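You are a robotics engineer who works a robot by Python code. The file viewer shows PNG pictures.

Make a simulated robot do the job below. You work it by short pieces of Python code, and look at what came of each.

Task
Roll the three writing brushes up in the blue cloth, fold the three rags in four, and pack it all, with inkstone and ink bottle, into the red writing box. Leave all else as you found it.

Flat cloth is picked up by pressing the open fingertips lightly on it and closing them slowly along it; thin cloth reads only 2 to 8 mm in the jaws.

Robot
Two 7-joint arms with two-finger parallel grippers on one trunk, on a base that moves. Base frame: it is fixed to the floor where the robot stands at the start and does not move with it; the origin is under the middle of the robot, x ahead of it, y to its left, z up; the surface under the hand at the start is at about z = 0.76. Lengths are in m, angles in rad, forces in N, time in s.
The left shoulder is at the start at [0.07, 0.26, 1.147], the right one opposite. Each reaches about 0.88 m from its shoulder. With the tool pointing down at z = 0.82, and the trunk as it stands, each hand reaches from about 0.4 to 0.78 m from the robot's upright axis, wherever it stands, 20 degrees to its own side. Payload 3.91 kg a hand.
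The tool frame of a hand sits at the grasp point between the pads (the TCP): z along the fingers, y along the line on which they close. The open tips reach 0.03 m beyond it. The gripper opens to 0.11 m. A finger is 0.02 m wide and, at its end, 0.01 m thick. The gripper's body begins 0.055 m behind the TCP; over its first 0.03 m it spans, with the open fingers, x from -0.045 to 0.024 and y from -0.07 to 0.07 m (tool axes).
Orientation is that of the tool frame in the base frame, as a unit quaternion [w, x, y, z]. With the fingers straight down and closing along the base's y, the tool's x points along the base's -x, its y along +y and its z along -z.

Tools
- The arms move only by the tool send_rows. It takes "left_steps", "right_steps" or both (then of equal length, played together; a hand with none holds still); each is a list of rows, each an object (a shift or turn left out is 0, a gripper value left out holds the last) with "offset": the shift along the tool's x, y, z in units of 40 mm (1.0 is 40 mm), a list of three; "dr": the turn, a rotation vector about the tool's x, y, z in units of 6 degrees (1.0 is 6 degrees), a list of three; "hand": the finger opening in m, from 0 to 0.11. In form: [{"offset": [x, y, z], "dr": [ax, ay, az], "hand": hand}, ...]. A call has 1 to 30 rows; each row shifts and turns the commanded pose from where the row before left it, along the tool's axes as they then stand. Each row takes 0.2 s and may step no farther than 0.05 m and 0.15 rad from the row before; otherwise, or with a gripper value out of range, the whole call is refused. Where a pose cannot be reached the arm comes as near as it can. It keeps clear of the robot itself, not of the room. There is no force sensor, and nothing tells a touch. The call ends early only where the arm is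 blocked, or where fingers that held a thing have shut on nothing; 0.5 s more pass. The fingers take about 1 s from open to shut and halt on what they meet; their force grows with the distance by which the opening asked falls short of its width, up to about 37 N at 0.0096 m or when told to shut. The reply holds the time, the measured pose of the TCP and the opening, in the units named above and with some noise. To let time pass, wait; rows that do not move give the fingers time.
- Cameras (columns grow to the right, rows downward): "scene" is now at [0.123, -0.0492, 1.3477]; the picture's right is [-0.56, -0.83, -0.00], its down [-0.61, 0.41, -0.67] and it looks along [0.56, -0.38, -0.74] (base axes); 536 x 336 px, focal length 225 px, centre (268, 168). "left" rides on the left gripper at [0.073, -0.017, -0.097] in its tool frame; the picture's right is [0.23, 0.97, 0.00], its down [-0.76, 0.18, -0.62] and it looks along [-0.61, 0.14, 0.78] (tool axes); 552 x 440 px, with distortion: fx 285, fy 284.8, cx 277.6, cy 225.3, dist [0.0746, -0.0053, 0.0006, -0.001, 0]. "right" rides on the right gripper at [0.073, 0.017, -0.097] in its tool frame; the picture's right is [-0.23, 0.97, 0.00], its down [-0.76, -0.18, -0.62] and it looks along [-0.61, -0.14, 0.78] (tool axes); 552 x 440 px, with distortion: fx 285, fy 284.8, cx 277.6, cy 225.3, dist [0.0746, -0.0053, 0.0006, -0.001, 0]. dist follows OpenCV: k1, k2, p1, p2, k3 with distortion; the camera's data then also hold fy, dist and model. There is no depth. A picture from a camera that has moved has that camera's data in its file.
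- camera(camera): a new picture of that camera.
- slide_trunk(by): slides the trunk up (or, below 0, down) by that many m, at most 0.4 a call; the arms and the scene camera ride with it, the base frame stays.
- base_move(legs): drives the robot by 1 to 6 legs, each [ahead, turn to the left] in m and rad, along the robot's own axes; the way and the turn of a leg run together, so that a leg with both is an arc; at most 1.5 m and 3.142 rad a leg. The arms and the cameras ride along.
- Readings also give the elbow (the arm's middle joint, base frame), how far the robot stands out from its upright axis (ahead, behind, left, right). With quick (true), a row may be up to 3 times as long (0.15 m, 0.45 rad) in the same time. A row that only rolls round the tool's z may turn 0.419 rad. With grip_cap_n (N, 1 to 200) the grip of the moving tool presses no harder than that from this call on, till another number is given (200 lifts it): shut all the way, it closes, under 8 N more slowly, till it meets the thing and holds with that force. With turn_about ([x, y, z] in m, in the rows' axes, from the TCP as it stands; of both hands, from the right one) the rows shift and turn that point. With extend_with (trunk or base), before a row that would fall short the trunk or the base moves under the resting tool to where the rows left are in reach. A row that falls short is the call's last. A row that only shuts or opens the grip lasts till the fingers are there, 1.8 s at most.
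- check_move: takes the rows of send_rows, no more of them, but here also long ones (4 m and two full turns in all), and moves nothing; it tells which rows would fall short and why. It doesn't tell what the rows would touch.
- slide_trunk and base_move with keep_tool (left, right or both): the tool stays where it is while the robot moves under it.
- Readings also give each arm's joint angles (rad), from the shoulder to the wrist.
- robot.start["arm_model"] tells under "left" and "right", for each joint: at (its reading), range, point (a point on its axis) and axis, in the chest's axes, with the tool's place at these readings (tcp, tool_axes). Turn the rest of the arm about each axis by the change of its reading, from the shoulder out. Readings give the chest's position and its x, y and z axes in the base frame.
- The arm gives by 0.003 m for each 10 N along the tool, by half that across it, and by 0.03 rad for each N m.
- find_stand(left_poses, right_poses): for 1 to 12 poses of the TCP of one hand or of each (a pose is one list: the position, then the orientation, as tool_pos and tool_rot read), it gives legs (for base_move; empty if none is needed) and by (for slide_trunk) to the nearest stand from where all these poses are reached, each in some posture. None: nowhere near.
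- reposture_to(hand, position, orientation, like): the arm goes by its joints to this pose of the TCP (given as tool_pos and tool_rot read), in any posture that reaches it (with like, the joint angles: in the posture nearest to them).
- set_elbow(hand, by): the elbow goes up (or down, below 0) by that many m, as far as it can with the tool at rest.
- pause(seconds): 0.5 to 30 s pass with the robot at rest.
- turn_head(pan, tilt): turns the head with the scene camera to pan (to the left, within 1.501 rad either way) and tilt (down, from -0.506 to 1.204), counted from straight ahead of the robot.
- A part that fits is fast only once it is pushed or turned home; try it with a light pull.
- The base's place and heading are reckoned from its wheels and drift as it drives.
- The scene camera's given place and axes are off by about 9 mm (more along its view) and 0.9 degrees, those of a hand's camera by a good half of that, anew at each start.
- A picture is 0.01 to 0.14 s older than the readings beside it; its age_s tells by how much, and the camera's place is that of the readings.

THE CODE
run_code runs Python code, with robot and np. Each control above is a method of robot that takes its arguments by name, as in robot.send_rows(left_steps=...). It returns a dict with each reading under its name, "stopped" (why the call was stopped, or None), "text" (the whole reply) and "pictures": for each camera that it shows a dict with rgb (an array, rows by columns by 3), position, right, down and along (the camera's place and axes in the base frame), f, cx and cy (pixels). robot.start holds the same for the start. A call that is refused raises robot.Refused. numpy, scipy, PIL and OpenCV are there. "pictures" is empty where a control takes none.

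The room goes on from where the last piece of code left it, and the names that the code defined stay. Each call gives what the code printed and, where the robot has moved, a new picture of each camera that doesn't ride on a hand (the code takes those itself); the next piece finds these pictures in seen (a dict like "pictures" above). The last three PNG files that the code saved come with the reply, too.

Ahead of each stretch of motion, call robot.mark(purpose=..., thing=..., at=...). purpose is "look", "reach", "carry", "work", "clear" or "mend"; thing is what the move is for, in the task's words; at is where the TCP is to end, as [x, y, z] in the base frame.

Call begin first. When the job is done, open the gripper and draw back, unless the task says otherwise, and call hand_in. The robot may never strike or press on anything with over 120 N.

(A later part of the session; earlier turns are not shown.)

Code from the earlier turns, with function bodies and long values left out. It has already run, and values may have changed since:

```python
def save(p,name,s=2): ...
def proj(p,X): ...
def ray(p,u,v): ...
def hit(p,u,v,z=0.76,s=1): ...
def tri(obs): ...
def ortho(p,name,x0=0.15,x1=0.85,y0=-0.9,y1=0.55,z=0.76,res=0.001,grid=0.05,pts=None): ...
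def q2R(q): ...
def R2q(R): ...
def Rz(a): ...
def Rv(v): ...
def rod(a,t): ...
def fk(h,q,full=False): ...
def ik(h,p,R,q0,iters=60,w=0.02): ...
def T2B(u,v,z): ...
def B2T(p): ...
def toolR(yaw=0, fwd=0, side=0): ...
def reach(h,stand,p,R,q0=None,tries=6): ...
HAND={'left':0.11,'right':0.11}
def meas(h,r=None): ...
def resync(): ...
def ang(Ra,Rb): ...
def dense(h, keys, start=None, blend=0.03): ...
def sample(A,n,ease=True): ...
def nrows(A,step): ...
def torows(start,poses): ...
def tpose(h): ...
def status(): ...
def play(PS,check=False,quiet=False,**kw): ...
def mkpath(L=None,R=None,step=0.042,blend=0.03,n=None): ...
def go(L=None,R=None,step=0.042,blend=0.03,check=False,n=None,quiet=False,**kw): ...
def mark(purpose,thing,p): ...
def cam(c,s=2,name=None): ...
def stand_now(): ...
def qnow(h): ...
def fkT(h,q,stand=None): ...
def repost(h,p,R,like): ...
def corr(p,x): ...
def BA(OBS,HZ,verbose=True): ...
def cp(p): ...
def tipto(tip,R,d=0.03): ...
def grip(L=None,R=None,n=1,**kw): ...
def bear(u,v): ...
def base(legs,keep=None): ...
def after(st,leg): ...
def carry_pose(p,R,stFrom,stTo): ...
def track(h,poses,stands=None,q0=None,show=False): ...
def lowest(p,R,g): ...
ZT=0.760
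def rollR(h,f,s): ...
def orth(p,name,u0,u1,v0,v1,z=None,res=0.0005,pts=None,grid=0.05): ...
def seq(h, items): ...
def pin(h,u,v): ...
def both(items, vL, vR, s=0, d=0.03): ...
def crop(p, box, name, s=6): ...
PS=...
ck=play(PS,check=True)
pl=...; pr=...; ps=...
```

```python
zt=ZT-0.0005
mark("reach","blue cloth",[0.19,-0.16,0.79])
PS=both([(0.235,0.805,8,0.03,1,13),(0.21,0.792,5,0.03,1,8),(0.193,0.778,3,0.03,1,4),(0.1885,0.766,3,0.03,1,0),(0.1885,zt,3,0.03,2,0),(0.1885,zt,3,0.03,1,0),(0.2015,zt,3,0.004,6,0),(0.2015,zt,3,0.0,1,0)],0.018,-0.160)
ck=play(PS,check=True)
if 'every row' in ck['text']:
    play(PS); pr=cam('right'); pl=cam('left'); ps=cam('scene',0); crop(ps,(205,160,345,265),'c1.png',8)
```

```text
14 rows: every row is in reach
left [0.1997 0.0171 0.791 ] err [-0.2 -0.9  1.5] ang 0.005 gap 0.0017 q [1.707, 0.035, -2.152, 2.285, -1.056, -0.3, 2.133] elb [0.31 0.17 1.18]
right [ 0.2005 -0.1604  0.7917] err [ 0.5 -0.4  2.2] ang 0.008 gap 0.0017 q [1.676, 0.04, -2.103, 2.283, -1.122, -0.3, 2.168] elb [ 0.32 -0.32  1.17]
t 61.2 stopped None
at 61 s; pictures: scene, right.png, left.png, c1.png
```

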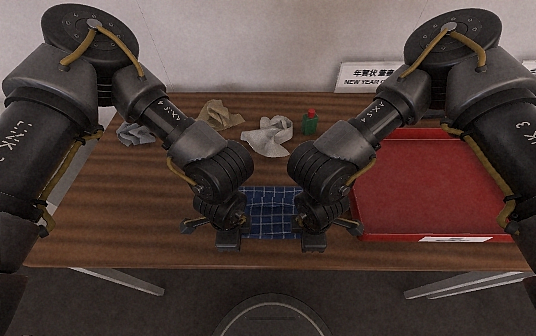

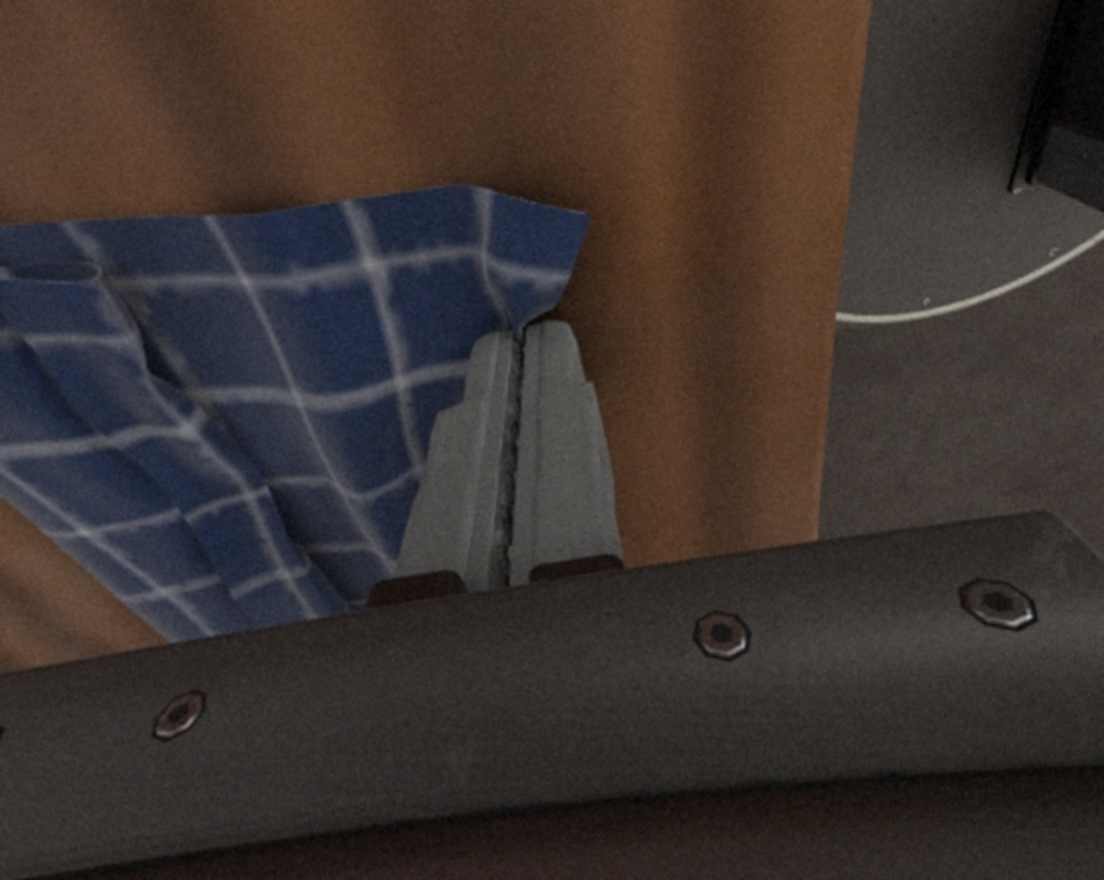

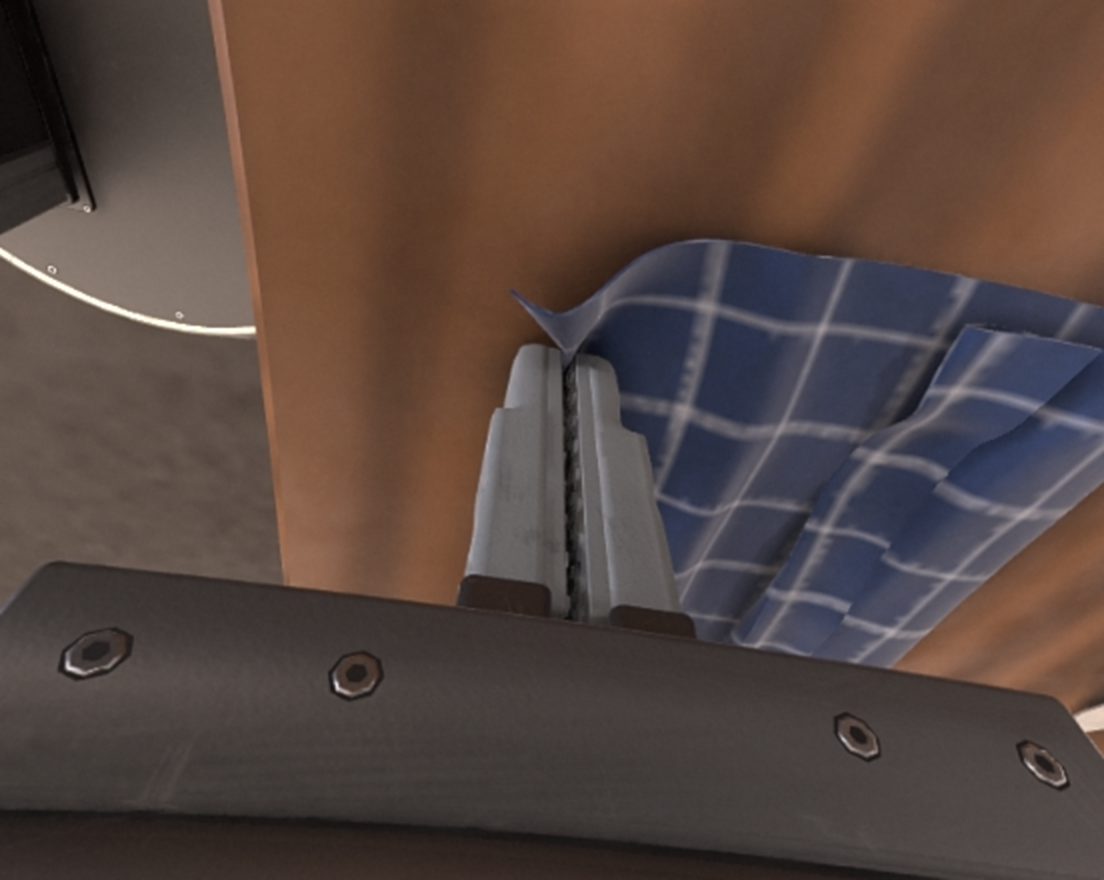

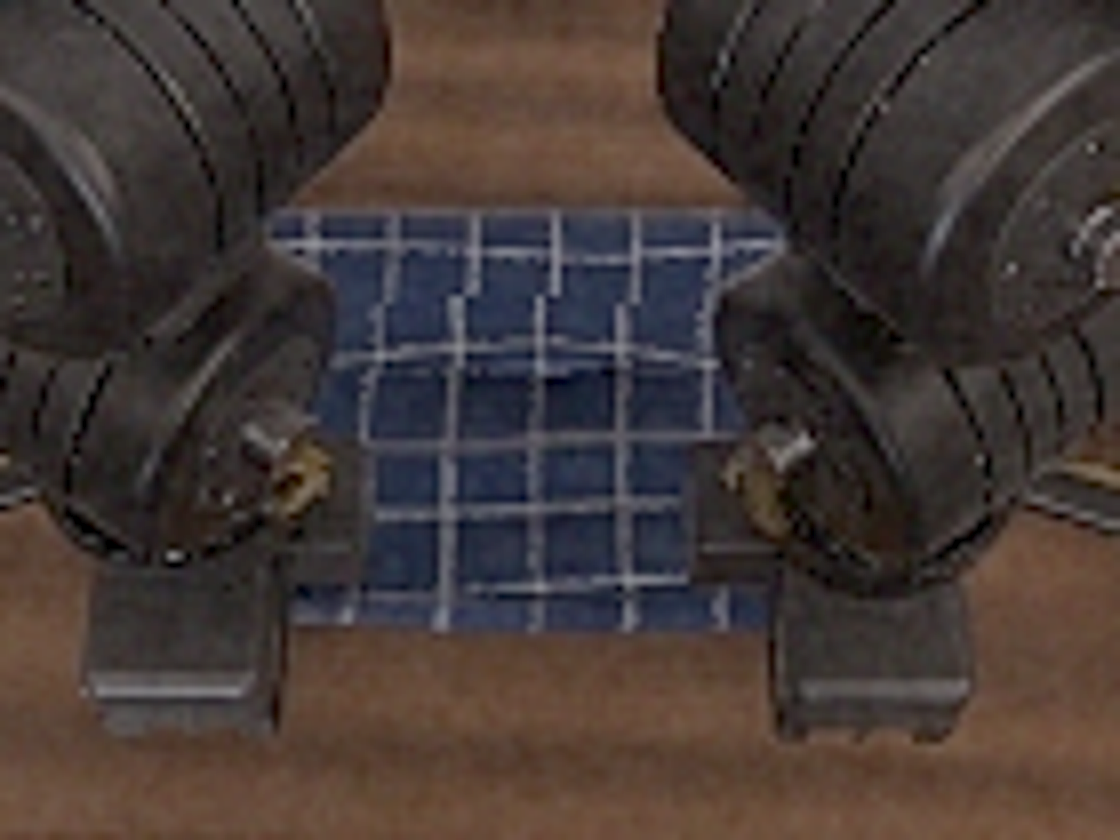

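```python
it=[]
n=13
for i in range(1,n+1):
    t=i/n; a=np.radians(180-t*158); ru=0.106-(0.106-0.082)*t; rz=0.075
    it.append((0.308+ru*np.cos(a),0.762+rz*np.sin(a),3-33*t,None,1,15*min(1,t*1.5)))
print(np.round([x[:2] for x in it],3).tolist())
mark("work","blue cloth",[0.40,-0.167,0.815])
PS=both(it,0.018,-0.160)
ck=play(PS,check=True)
if 'every row' in ck['text']:
    play(PS); pr=cam('right'); pl=cam('left'); ps=cam('scene',0); crop(ps,(205,140,345,245),'c1.png',8)
```

```text
[[0.206, 0.778], [0.215, 0.793], [0.227, 0.807], [0.243, 0.818], [0.261, 0.827], [0.28, 0.834], [0.3, 0.837], [0.319, 0.836], [0.338, 0.833], [0.354, 0.826], [0.367, 0.816], [0.377, 0.804], [0.384, 0.79]]
13 rows: every row is in reach
left [0.3988 0.0251 0.8155] err [ 0.2 -0.7  0.3] ang 0.002 gap 0.0017 q [1.644, 0.096, -2.244, 1.11, -0.977, 0.927, 1.159] elb [0.31 0.2  1.16]
right [ 0.3988 -0.1677  0.8151] err [ 0.3  0.  -0.1] ang 0.005 gap 0.0017 q [1.635, 0.113, -2.208, 1.127, -0.995, 0.894, 1.171] elb [ 0.32 -0.35  1.15]
t 64.3 stopped None
at 64 s; pictures: scene, right.png, left.png, c1.png
```

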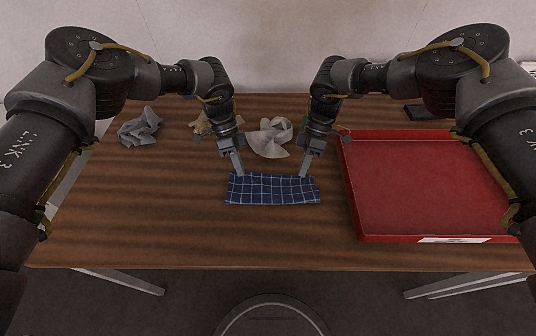

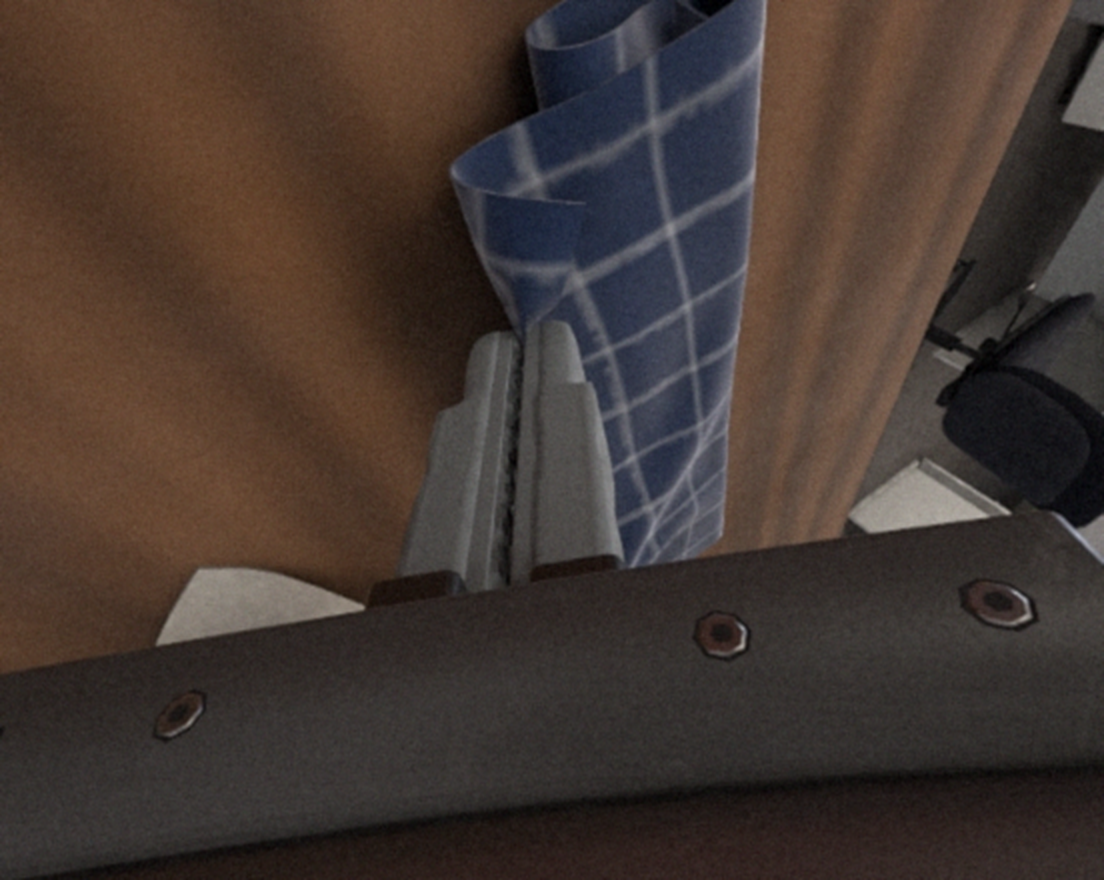

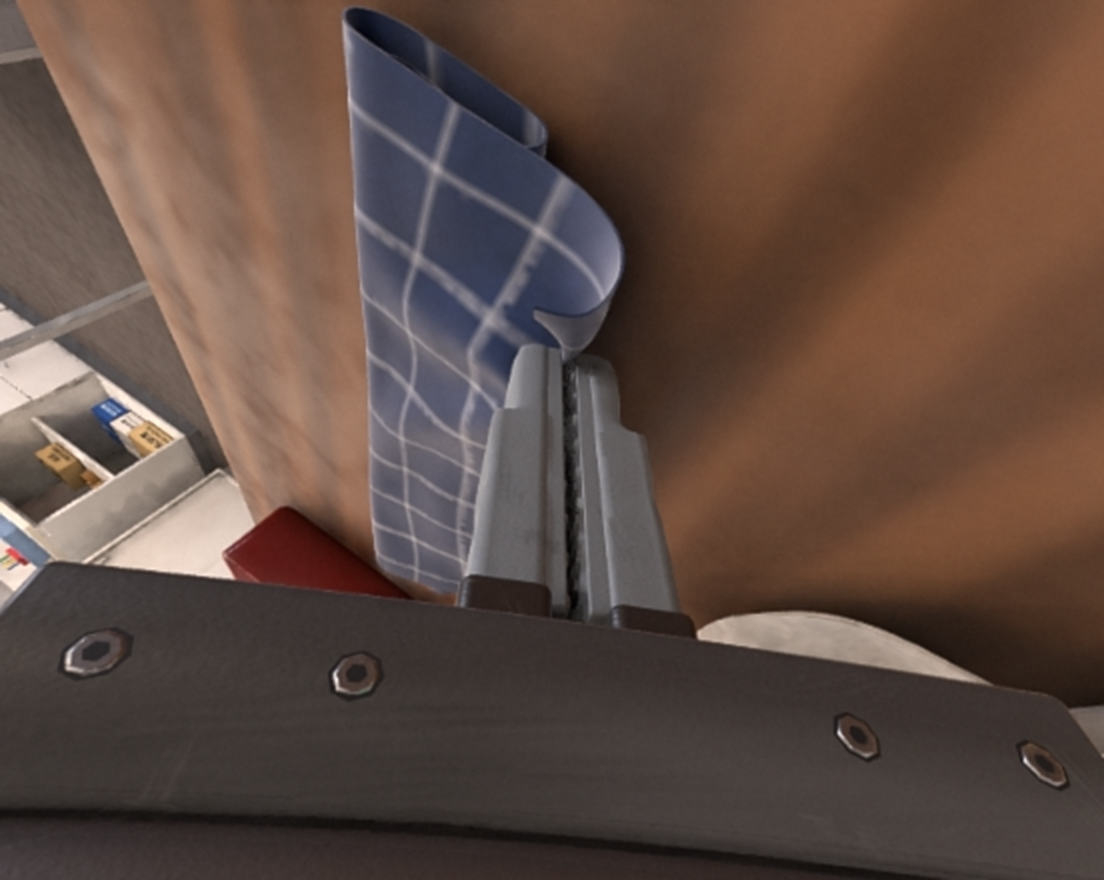

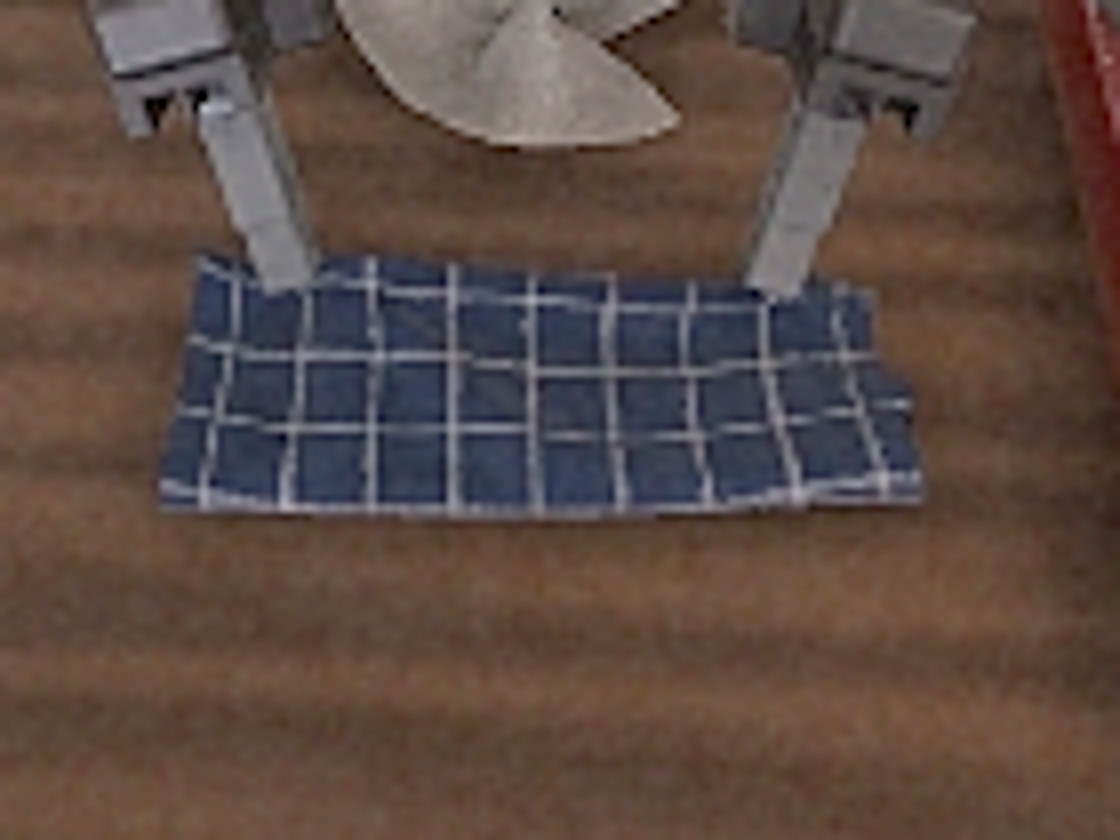

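```python
c=cp(pl); print('front L',hit(c,347,18,0.766,2),hit(c,372,420,0.77,2),'rear L',hit(c,546,135,0.766,2))
c=cp(pr); print('front R',hit(c,762,30,0.77,2),hit(c,735,350,0.77,2),'rear R',hit(c,527,35,0.768,2))
orth(ps,'o3.png',0.22,0.48,-0.24,0.10,z=ZT+0.008,res=0.0004,grid=0.02);
```

```text
front L [0.29723105 0.05850321 0.766     ] [ 0.29941697 -0.08990123  0.77      ] rear L [0.35432594 0.05909424 0.766     ]
front R [ 0.29605871 -0.19271544  0.77      ] [ 0.29772219 -0.0886998   0.77      ] rear R [ 0.35569018 -0.21433929  0.768     ]
at 64 s; pictures: o3.png
```

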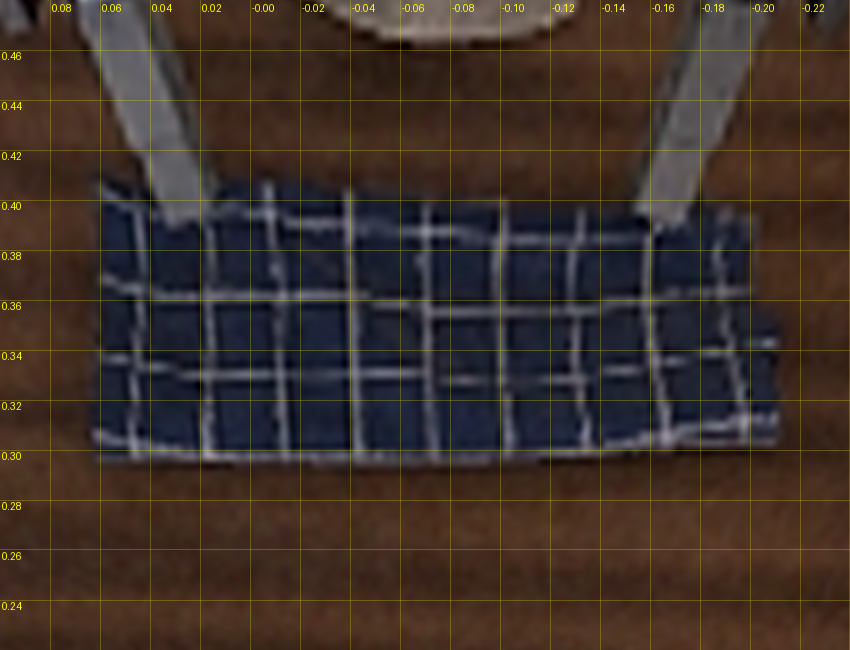

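```python
mark("work","blue cloth",[0.44,-0.167,0.80])
PL=both([(0.400,0.786,-30,None,1),(0.415,0.781,-30,None,1),(0.426,0.777,-30,None,1),(0.431,0.774,-30,None,1)],0.018,-0.160,s=15)
PR=both([(0.397,0.786,-30,None,1),(0.409,0.781,-30,None,1),(0.417,0.777,-30,None,1),(0.421,0.774,-30,None,1)],0.018,-0.160,s=15)
PS={'left':PL['left'],'right':PR['right']}
ck=play(PS,check=True)
if 'every row' in ck['text']:
    play(PS); pr=cam('right'); pl=cam('left'); ps=cam('scene',0); orth(ps,'o3.png',0.22,0.48,-0.24,0.10,z=ZT+0.008,res=0.0004,grid=0.02)
```

```text
4 rows: every row is in reach
left [0.4458 0.0246 0.7993] err [ 0.3 -1.1  0.2] ang 0.002 gap 0.0017 q [1.571, -0.084, -2.512, 0.716, -0.883, 1.236, 1.08] elb [0.31 0.14 1.12]
right [ 0.4365 -0.1681  0.7987] err [ 1.  -0.3 -0.4] ang 0.004 gap 0.0017 q [1.585, -0.03, -2.405, 0.815, -0.946, 1.121, 1.08] elb [ 0.32 -0.3   1.13]
t 65.6 stopped None
at 66 s; pictures: scene, right.png, left.png, o3.png
```

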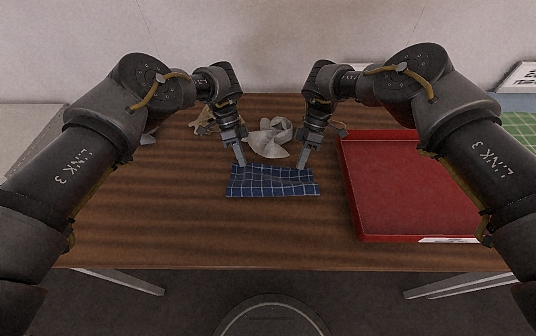

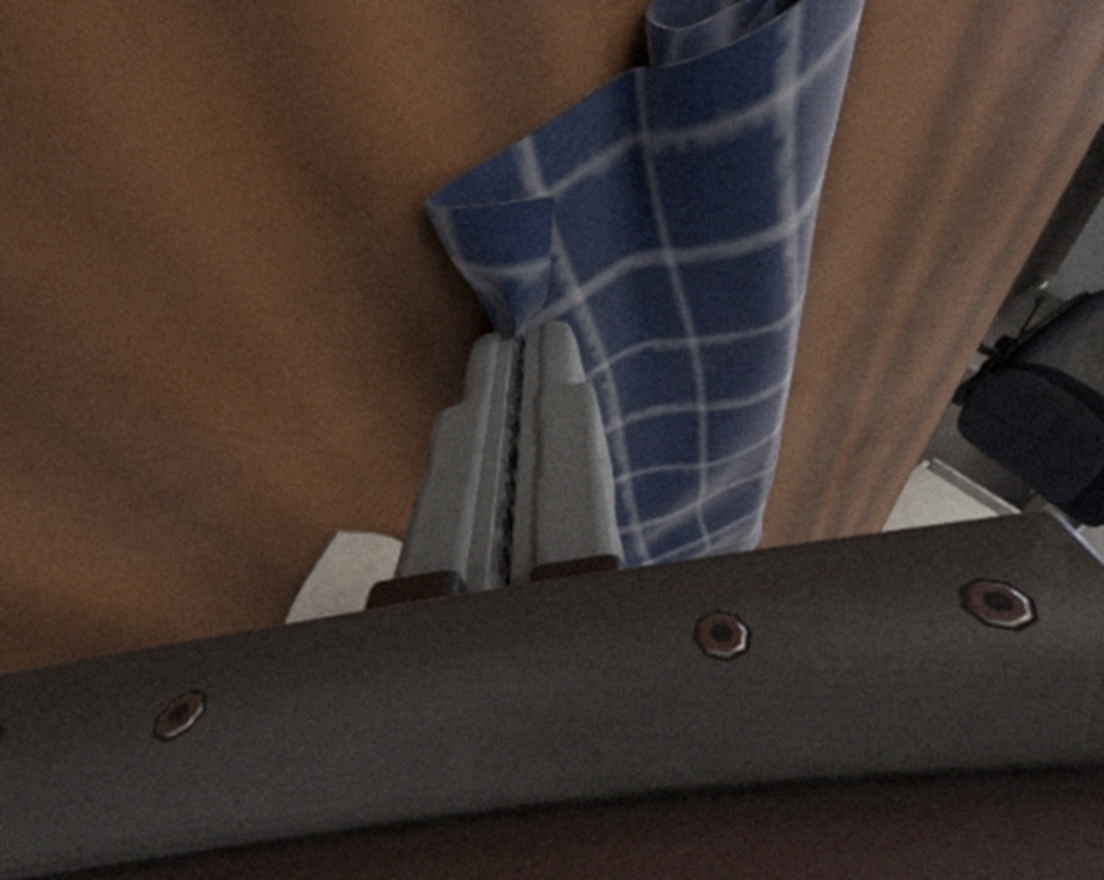

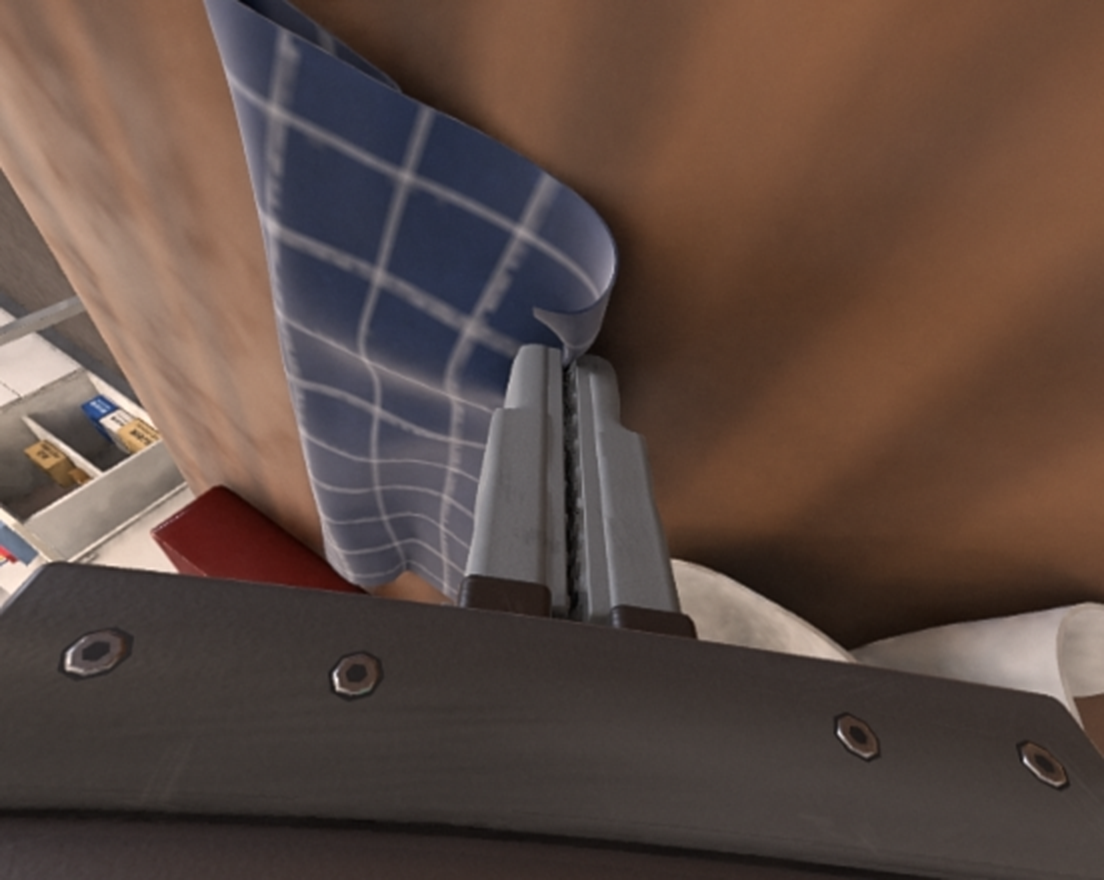

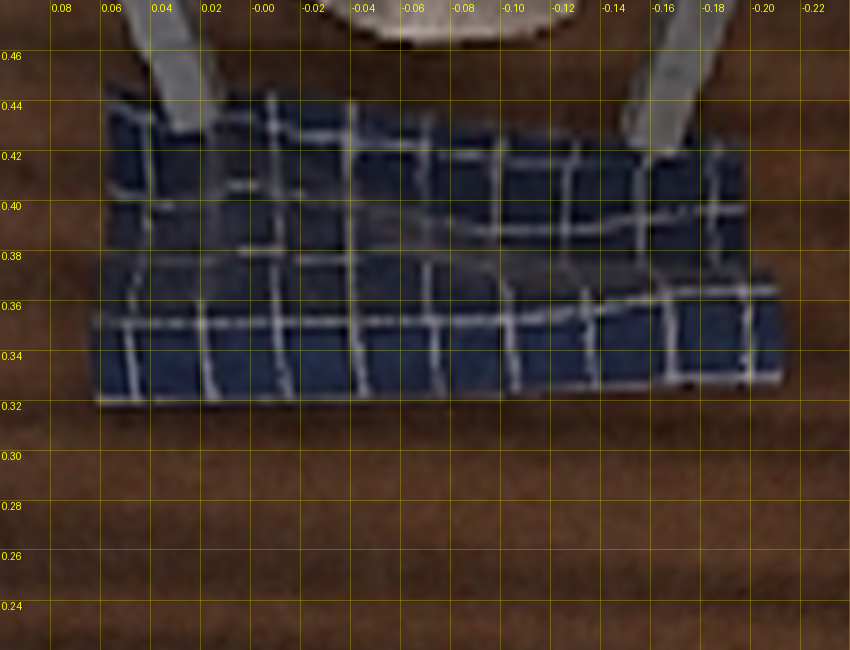

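```python
mark("reach","blue cloth",[0.342,-0.135,0.83])
def one(h,items,s=0,d=0.03):
    it=[]
    for x in items:
        u,v,z,f,g,n=x[:6]; R=rollR(h,f,x[6] if len(x)>6 else s); it.append((tipto([u,v,z],R,d),R,g,n))
    return seq(h,it)
PS={'left':one('left',[(0.432,0.018,0.776,-30,0.016,2),(0.438,0.018,0.786,-26,0.026,1),(0.43,0.014,0.806,-20,0.04,1),(0.40,0.004,0.822,-14,0.055,1),(0.365,-0.010,0.822,-10,0.06,1),(0.342,-0.016,0.812,-8,0.06,1)],15),
    'right':one('right',[(0.422,-0.16,0.776,-30,0.016,2),(0.428,-0.16,0.786,-26,0.026,1),(0.422,-0.157,0.806,-20,0.04,1),(0.397,-0.148,0.822,-14,0.055,1),(0.366,-0.137,0.822,-10,0.06,1),(0.345,-0.132,0.812,-8,0.06,1)],15)}
ck=play(PS,check=True)
if 'every row' in ck['text']:
    play(PS); pr=cam('right'); pl=cam('left'); ps=cam('scene',0); orth(ps,'o3.png',0.22,0.48,-0.24,0.10,z=ZT+0.008,res=0.0004,grid=0.02)
```

```text
7 rows: every row is in reach
left [ 0.3465 -0.009   0.8411] err [ 0.4 -0.8  0.4] ang 0.006 gap 0.0597 q [1.709, 0.281, -1.997, 1.751, -0.918, 0.232, 1.494] elb [0.3  0.27 1.19]
right [ 0.3489 -0.1408  0.8401] err [-0.2 -1.1 -0.6] ang 0.004 gap 0.0601 q [1.7, 0.298, -1.984, 1.758, -0.932, 0.215, 1.51] elb [ 0.31 -0.42  1.18]
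t 68.6 stopped None
at 69 s; pictures: scene, right.png, left.png, o3.png
```

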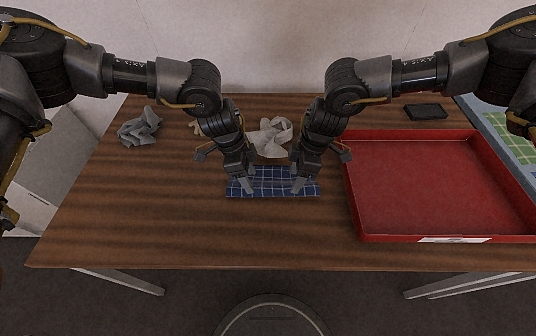

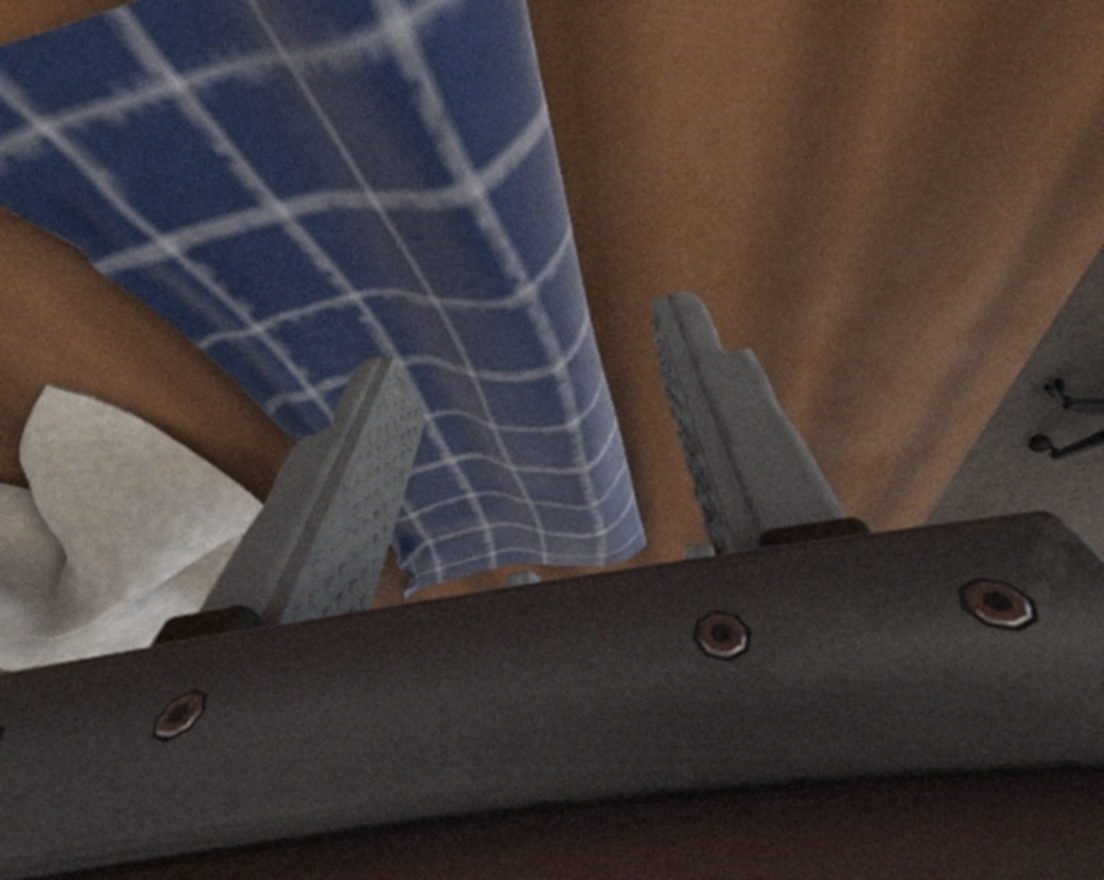

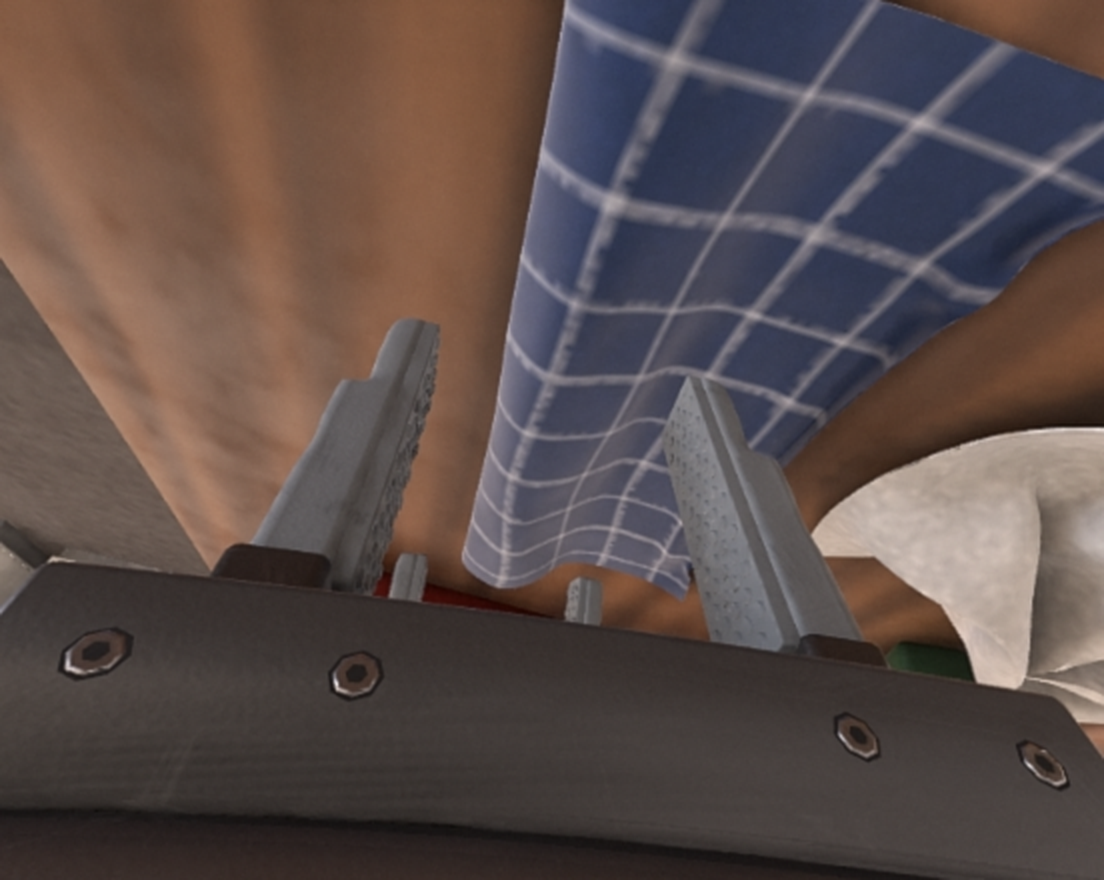

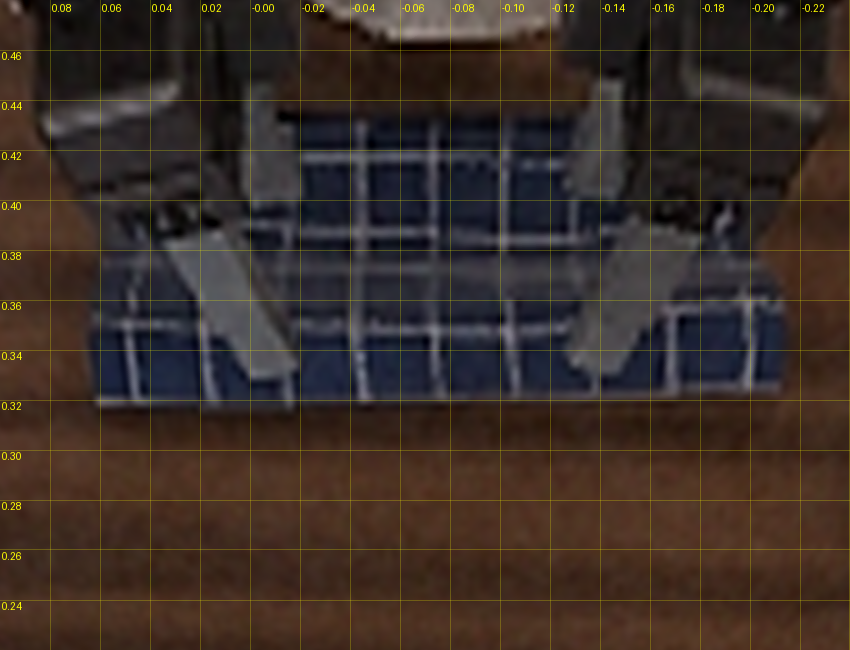

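```python
mark("reach","blue cloth",[0.342,-0.135,0.795])
PS={'left':one('left',[(0.341,-0.016,0.790,-3,0.06,1,13),(0.340,-0.016,0.772,-1,0.06,1,12),(0.340,-0.016,0.7652,0,0.06,2,12),(0.340,-0.016,0.7652,0,0.045,2,12),(0.340,-0.016,0.7652,0,0.02,4,12),(0.340,-0.016,0.7652,0,0.0,1,12)]),
    'right':one('right',[(0.344,-0.132,0.790,-3,0.06,1,13),(0.343,-0.132,0.772,-1,0.06,1,12),(0.343,-0.132,0.7652,0,0.06,2,12),(0.343,-0.132,0.7652,0,0.045,2,12),(0.343,-0.132,0.7652,0,0.02,4,12),(0.343,-0.132,0.7652,0,0.0,1,12)])}
ck=play(PS,check=True)
if 'every row' in ck['text']:
    play(PS,grip_cap_n=9); pr=cam('right'); pl=cam('left'); ps=cam('scene',0); crop(ps,(205,140,345,245),'c1.png',8)
```

```text
11 rows: every row is in reach
left [ 0.3406 -0.0101  0.7945] err [ 0.6 -0.4 -0. ] ang 0.004 gap 0.0254 q [1.656, 0.237, -2.063, 1.808, -0.885, -0.014, 1.531] elb [0.31 0.25 1.16]
right [ 0.3428 -0.1396  0.7941] err [-0.2 -1.4 -0.4] ang 0.003 gap 0.0251 q [1.641, 0.26, -2.039, 1.812, -0.908, -0.03, 1.527] elb [ 0.31 -0.4   1.16]
t 78.2 stopped None
at 79 s; pictures: scene, right.png, left.png, c1.png
```

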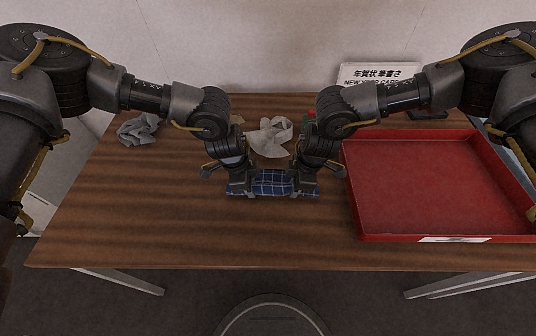

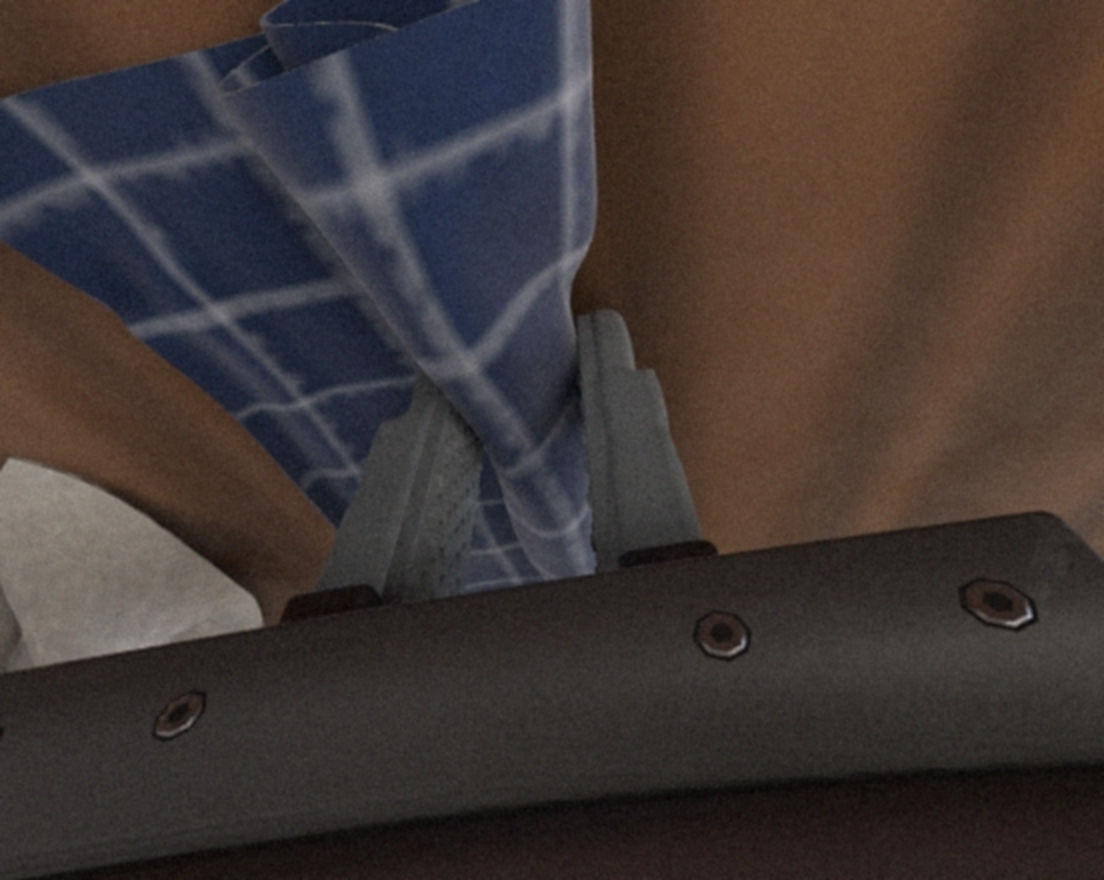

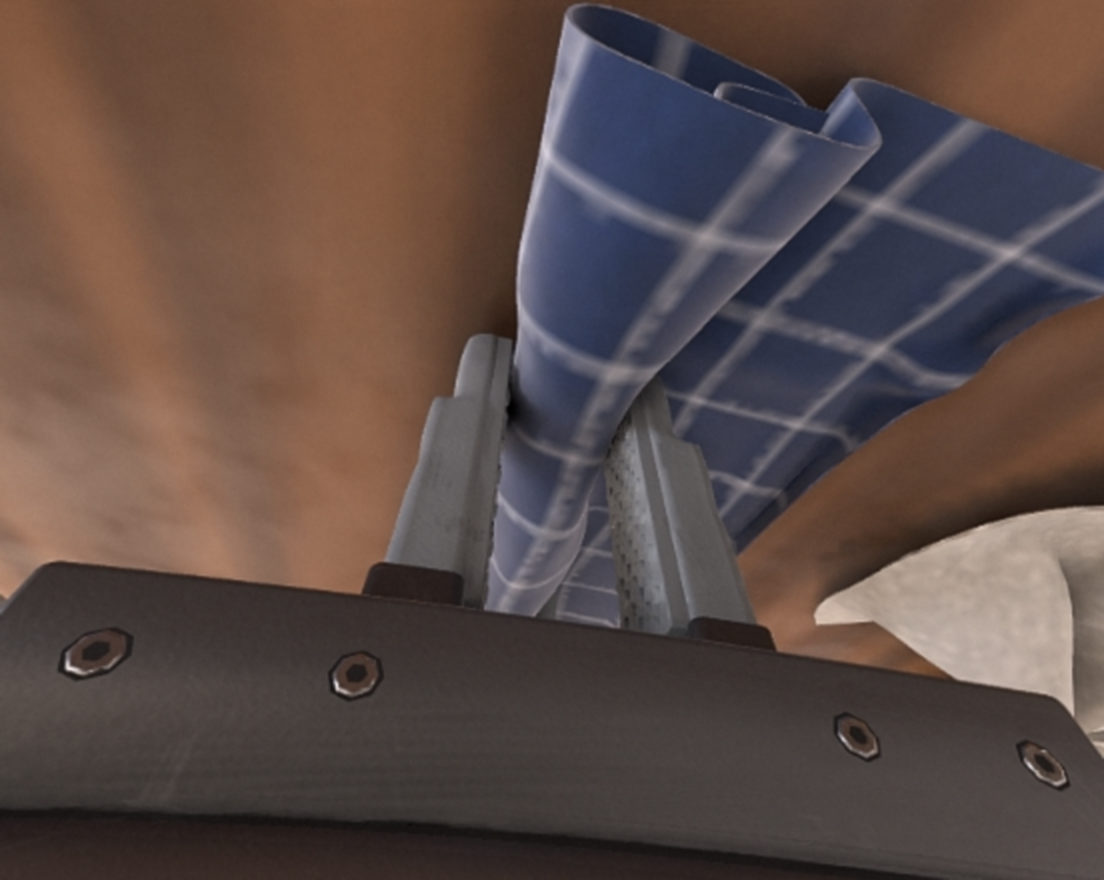

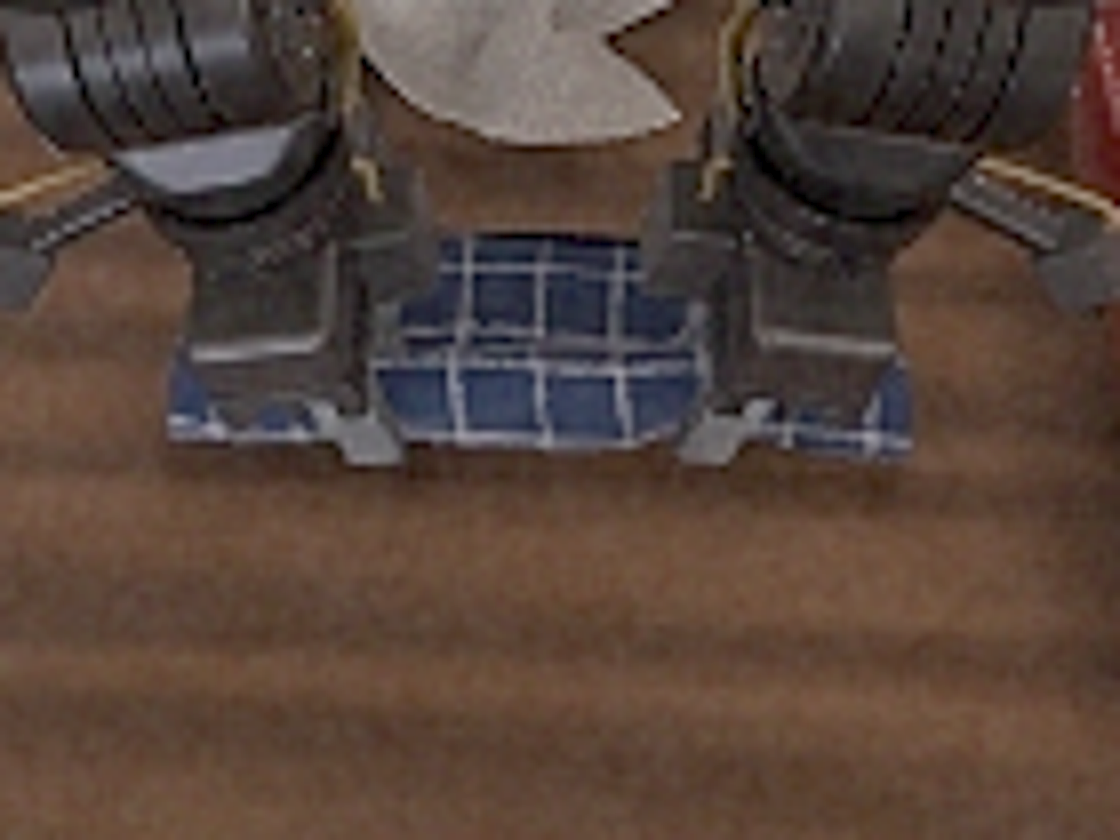

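```python
mark("work","blue cloth",[0.27,-0.16,0.87])
def two(items,vL,vR,s=12):
    return {'left':one('left',[(u,vL+dv,z,f,g,n,ss) for u,dv,z,f,g,n,ss in items]),'right':one('right',[(u+0.002,vR+dv,z,f,g,n,ss) for u,dv,z,f,g,n,ss in items])}
PS=two([(0.342,0,0.78,3,None,1,12),(0.345,-0.003,0.805,10,None,1,12),(0.34,-0.01,0.83,17,None,1,13),(0.325,-0.018,0.845,24,None,1,14),(0.305,-0.025,0.85,31,None,1,15),(0.288,-0.03,0.848,38,None,1,16),(0.28,-0.03,0.84,42,None,1,16)],-0.016,-0.132)
ck=play(PS,check=True)
if 'every row' in ck['text']:
    play(PS,grip_cap_n=14); pr=cam('right'); pl=cam('left'); ps=cam('scene',0); crop(ps,(205,140,345,245),'c1.png',8)
```

```text
7 rows: right hand would fall short: row 6, 7 (row 6: joint 4 at its end (1 is at the shoulder); short by 0.004 m and 0.017 rad; the last pose is in reach with the trunk moved by 0.05 m; with extend_with the robot looks for a place from which the rows are in reach)
at 79 s; pictures: scene
```

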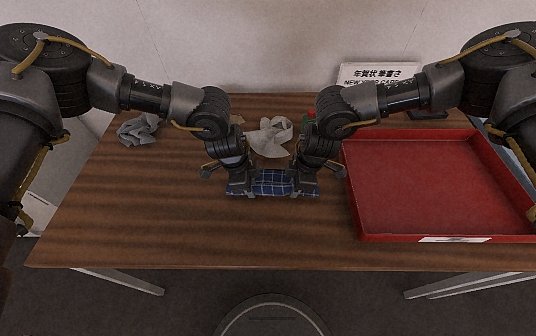

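```python
PS=two([(0.342,0,0.78,2,None,1,12),(0.345,-0.002,0.805,7,None,1,12),(0.34,-0.006,0.83,12,None,1,12),(0.325,-0.012,0.845,17,None,1,13),(0.305,-0.017,0.85,22,None,1,13),(0.29,-0.02,0.846,26,None,1,14),(0.285,-0.02,0.838,28,None,1,14)],-0.016,-0.132)
ck=play(PS,check=True)
if 'every row' in ck['text']:
    play(PS,grip_cap_n=14); pr=cam('right'); pl=cam('left'); ps=cam('scene',0); crop(ps,(205,140,345,245),'c1.png',8)
```

```text
7 rows: every row is in reach
STOPPED time_s: 82.3
left_tool_pos: [0.3007, -0.0783, 0.8746]
left_tool_rot: [0.194, 0.764, 0.615, 0.016]
left_finger_gap: 0.0
left_joint angles: [1.826, 0.195, -2.007, 2.19, -1.002, -0.387, 1.868]
left_elbow: [0.337, 0.176, 1.23]
right_tool_pos: [0.2787, -0.2069, 0.8736]
right_tool_rot: [0.189, -0.642, 0.741, -0.052]
right_finger_gap: 0.0
right_joint angles: [1.826, 0.279, -2.023, 2.246, -1.007, -0.415, 1.85]
right_elbow: [0.224, -0.457, 1.228]
left joints allow a turn about the tool's z of: [4.887, -1.047]
right joints allow a turn about the tool's z of: [1.047, -4.887]
trunk travel left (down, up): [-0.657, 0.283]
robot x, y, heading: [-0.1449, -0.054, -0.169]
stands out: [0.51, 0.28, 0.38, 0.42]
chest position: [-0.1464, -0.0525, 1.1473]
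chest axes: [[0.9859, -0.1672, 0.0002], [0.1672, 0.9859, 0.0004], [-0.0003, -0.0004, 1.0]]
head pan, tilt: [0.0, 0.951]
stopped in row 5 (left hand): the held thing left the tool; the commanded pose is now the measured one
left [ 0.3098 -0.0238  0.8746] err [38.5  4.9 10.9] ang 0.168 gap 0.0 q [1.826, 0.195, -2.007, 2.19, -1.002, -0.387, 1.868] elb [0.3  0.23 1.23]
right [ 0.3109 -0.1543  0.8736] err [37.6  5.   9.9] ang 0.164 gap 0.0 q [1.826, 0.279, -2.023, 2.246, -1.007, -0.415, 1.85] elb [ 0.3  -0.41  1.23]
t 82.3 stopped stopped in row 5 (left hand): the held thing left the tool; the commanded pose is now the measured one
Traceback (most recent call last):
  File "code46", line 5, in <module>
    play(PS,grip_cap_n=14); pr=cam('right'); pl=cam('left'); ps=cam('scene',0); crop(ps,(205,140,345,245),'c1.png',8)
    ~~~~^^^^^^^^^^^^^^^^^^
  File "code5", line 64, in play
    print('STOPPED',rr['text']); status(); resync(); raise RuntimeError('stopped')
                                                     ^^^^^^^^^^^^^^^^^^^^^^^^^^^^^
RuntimeError: stopped
at 82 s; pictures: scene
```

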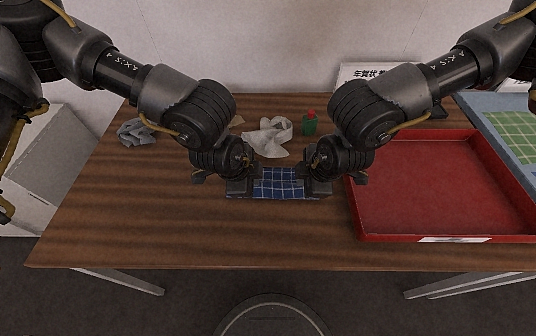

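```python
HAND.update(left=0.0,right=0.0)
pr=cam('right'); pl=cam('left'); ps=cam('scene',0); crop(ps,(205,140,345,245),'c1.png',8)
```

```text
at 82 s; pictures: right.png, left.png, c1.png
```

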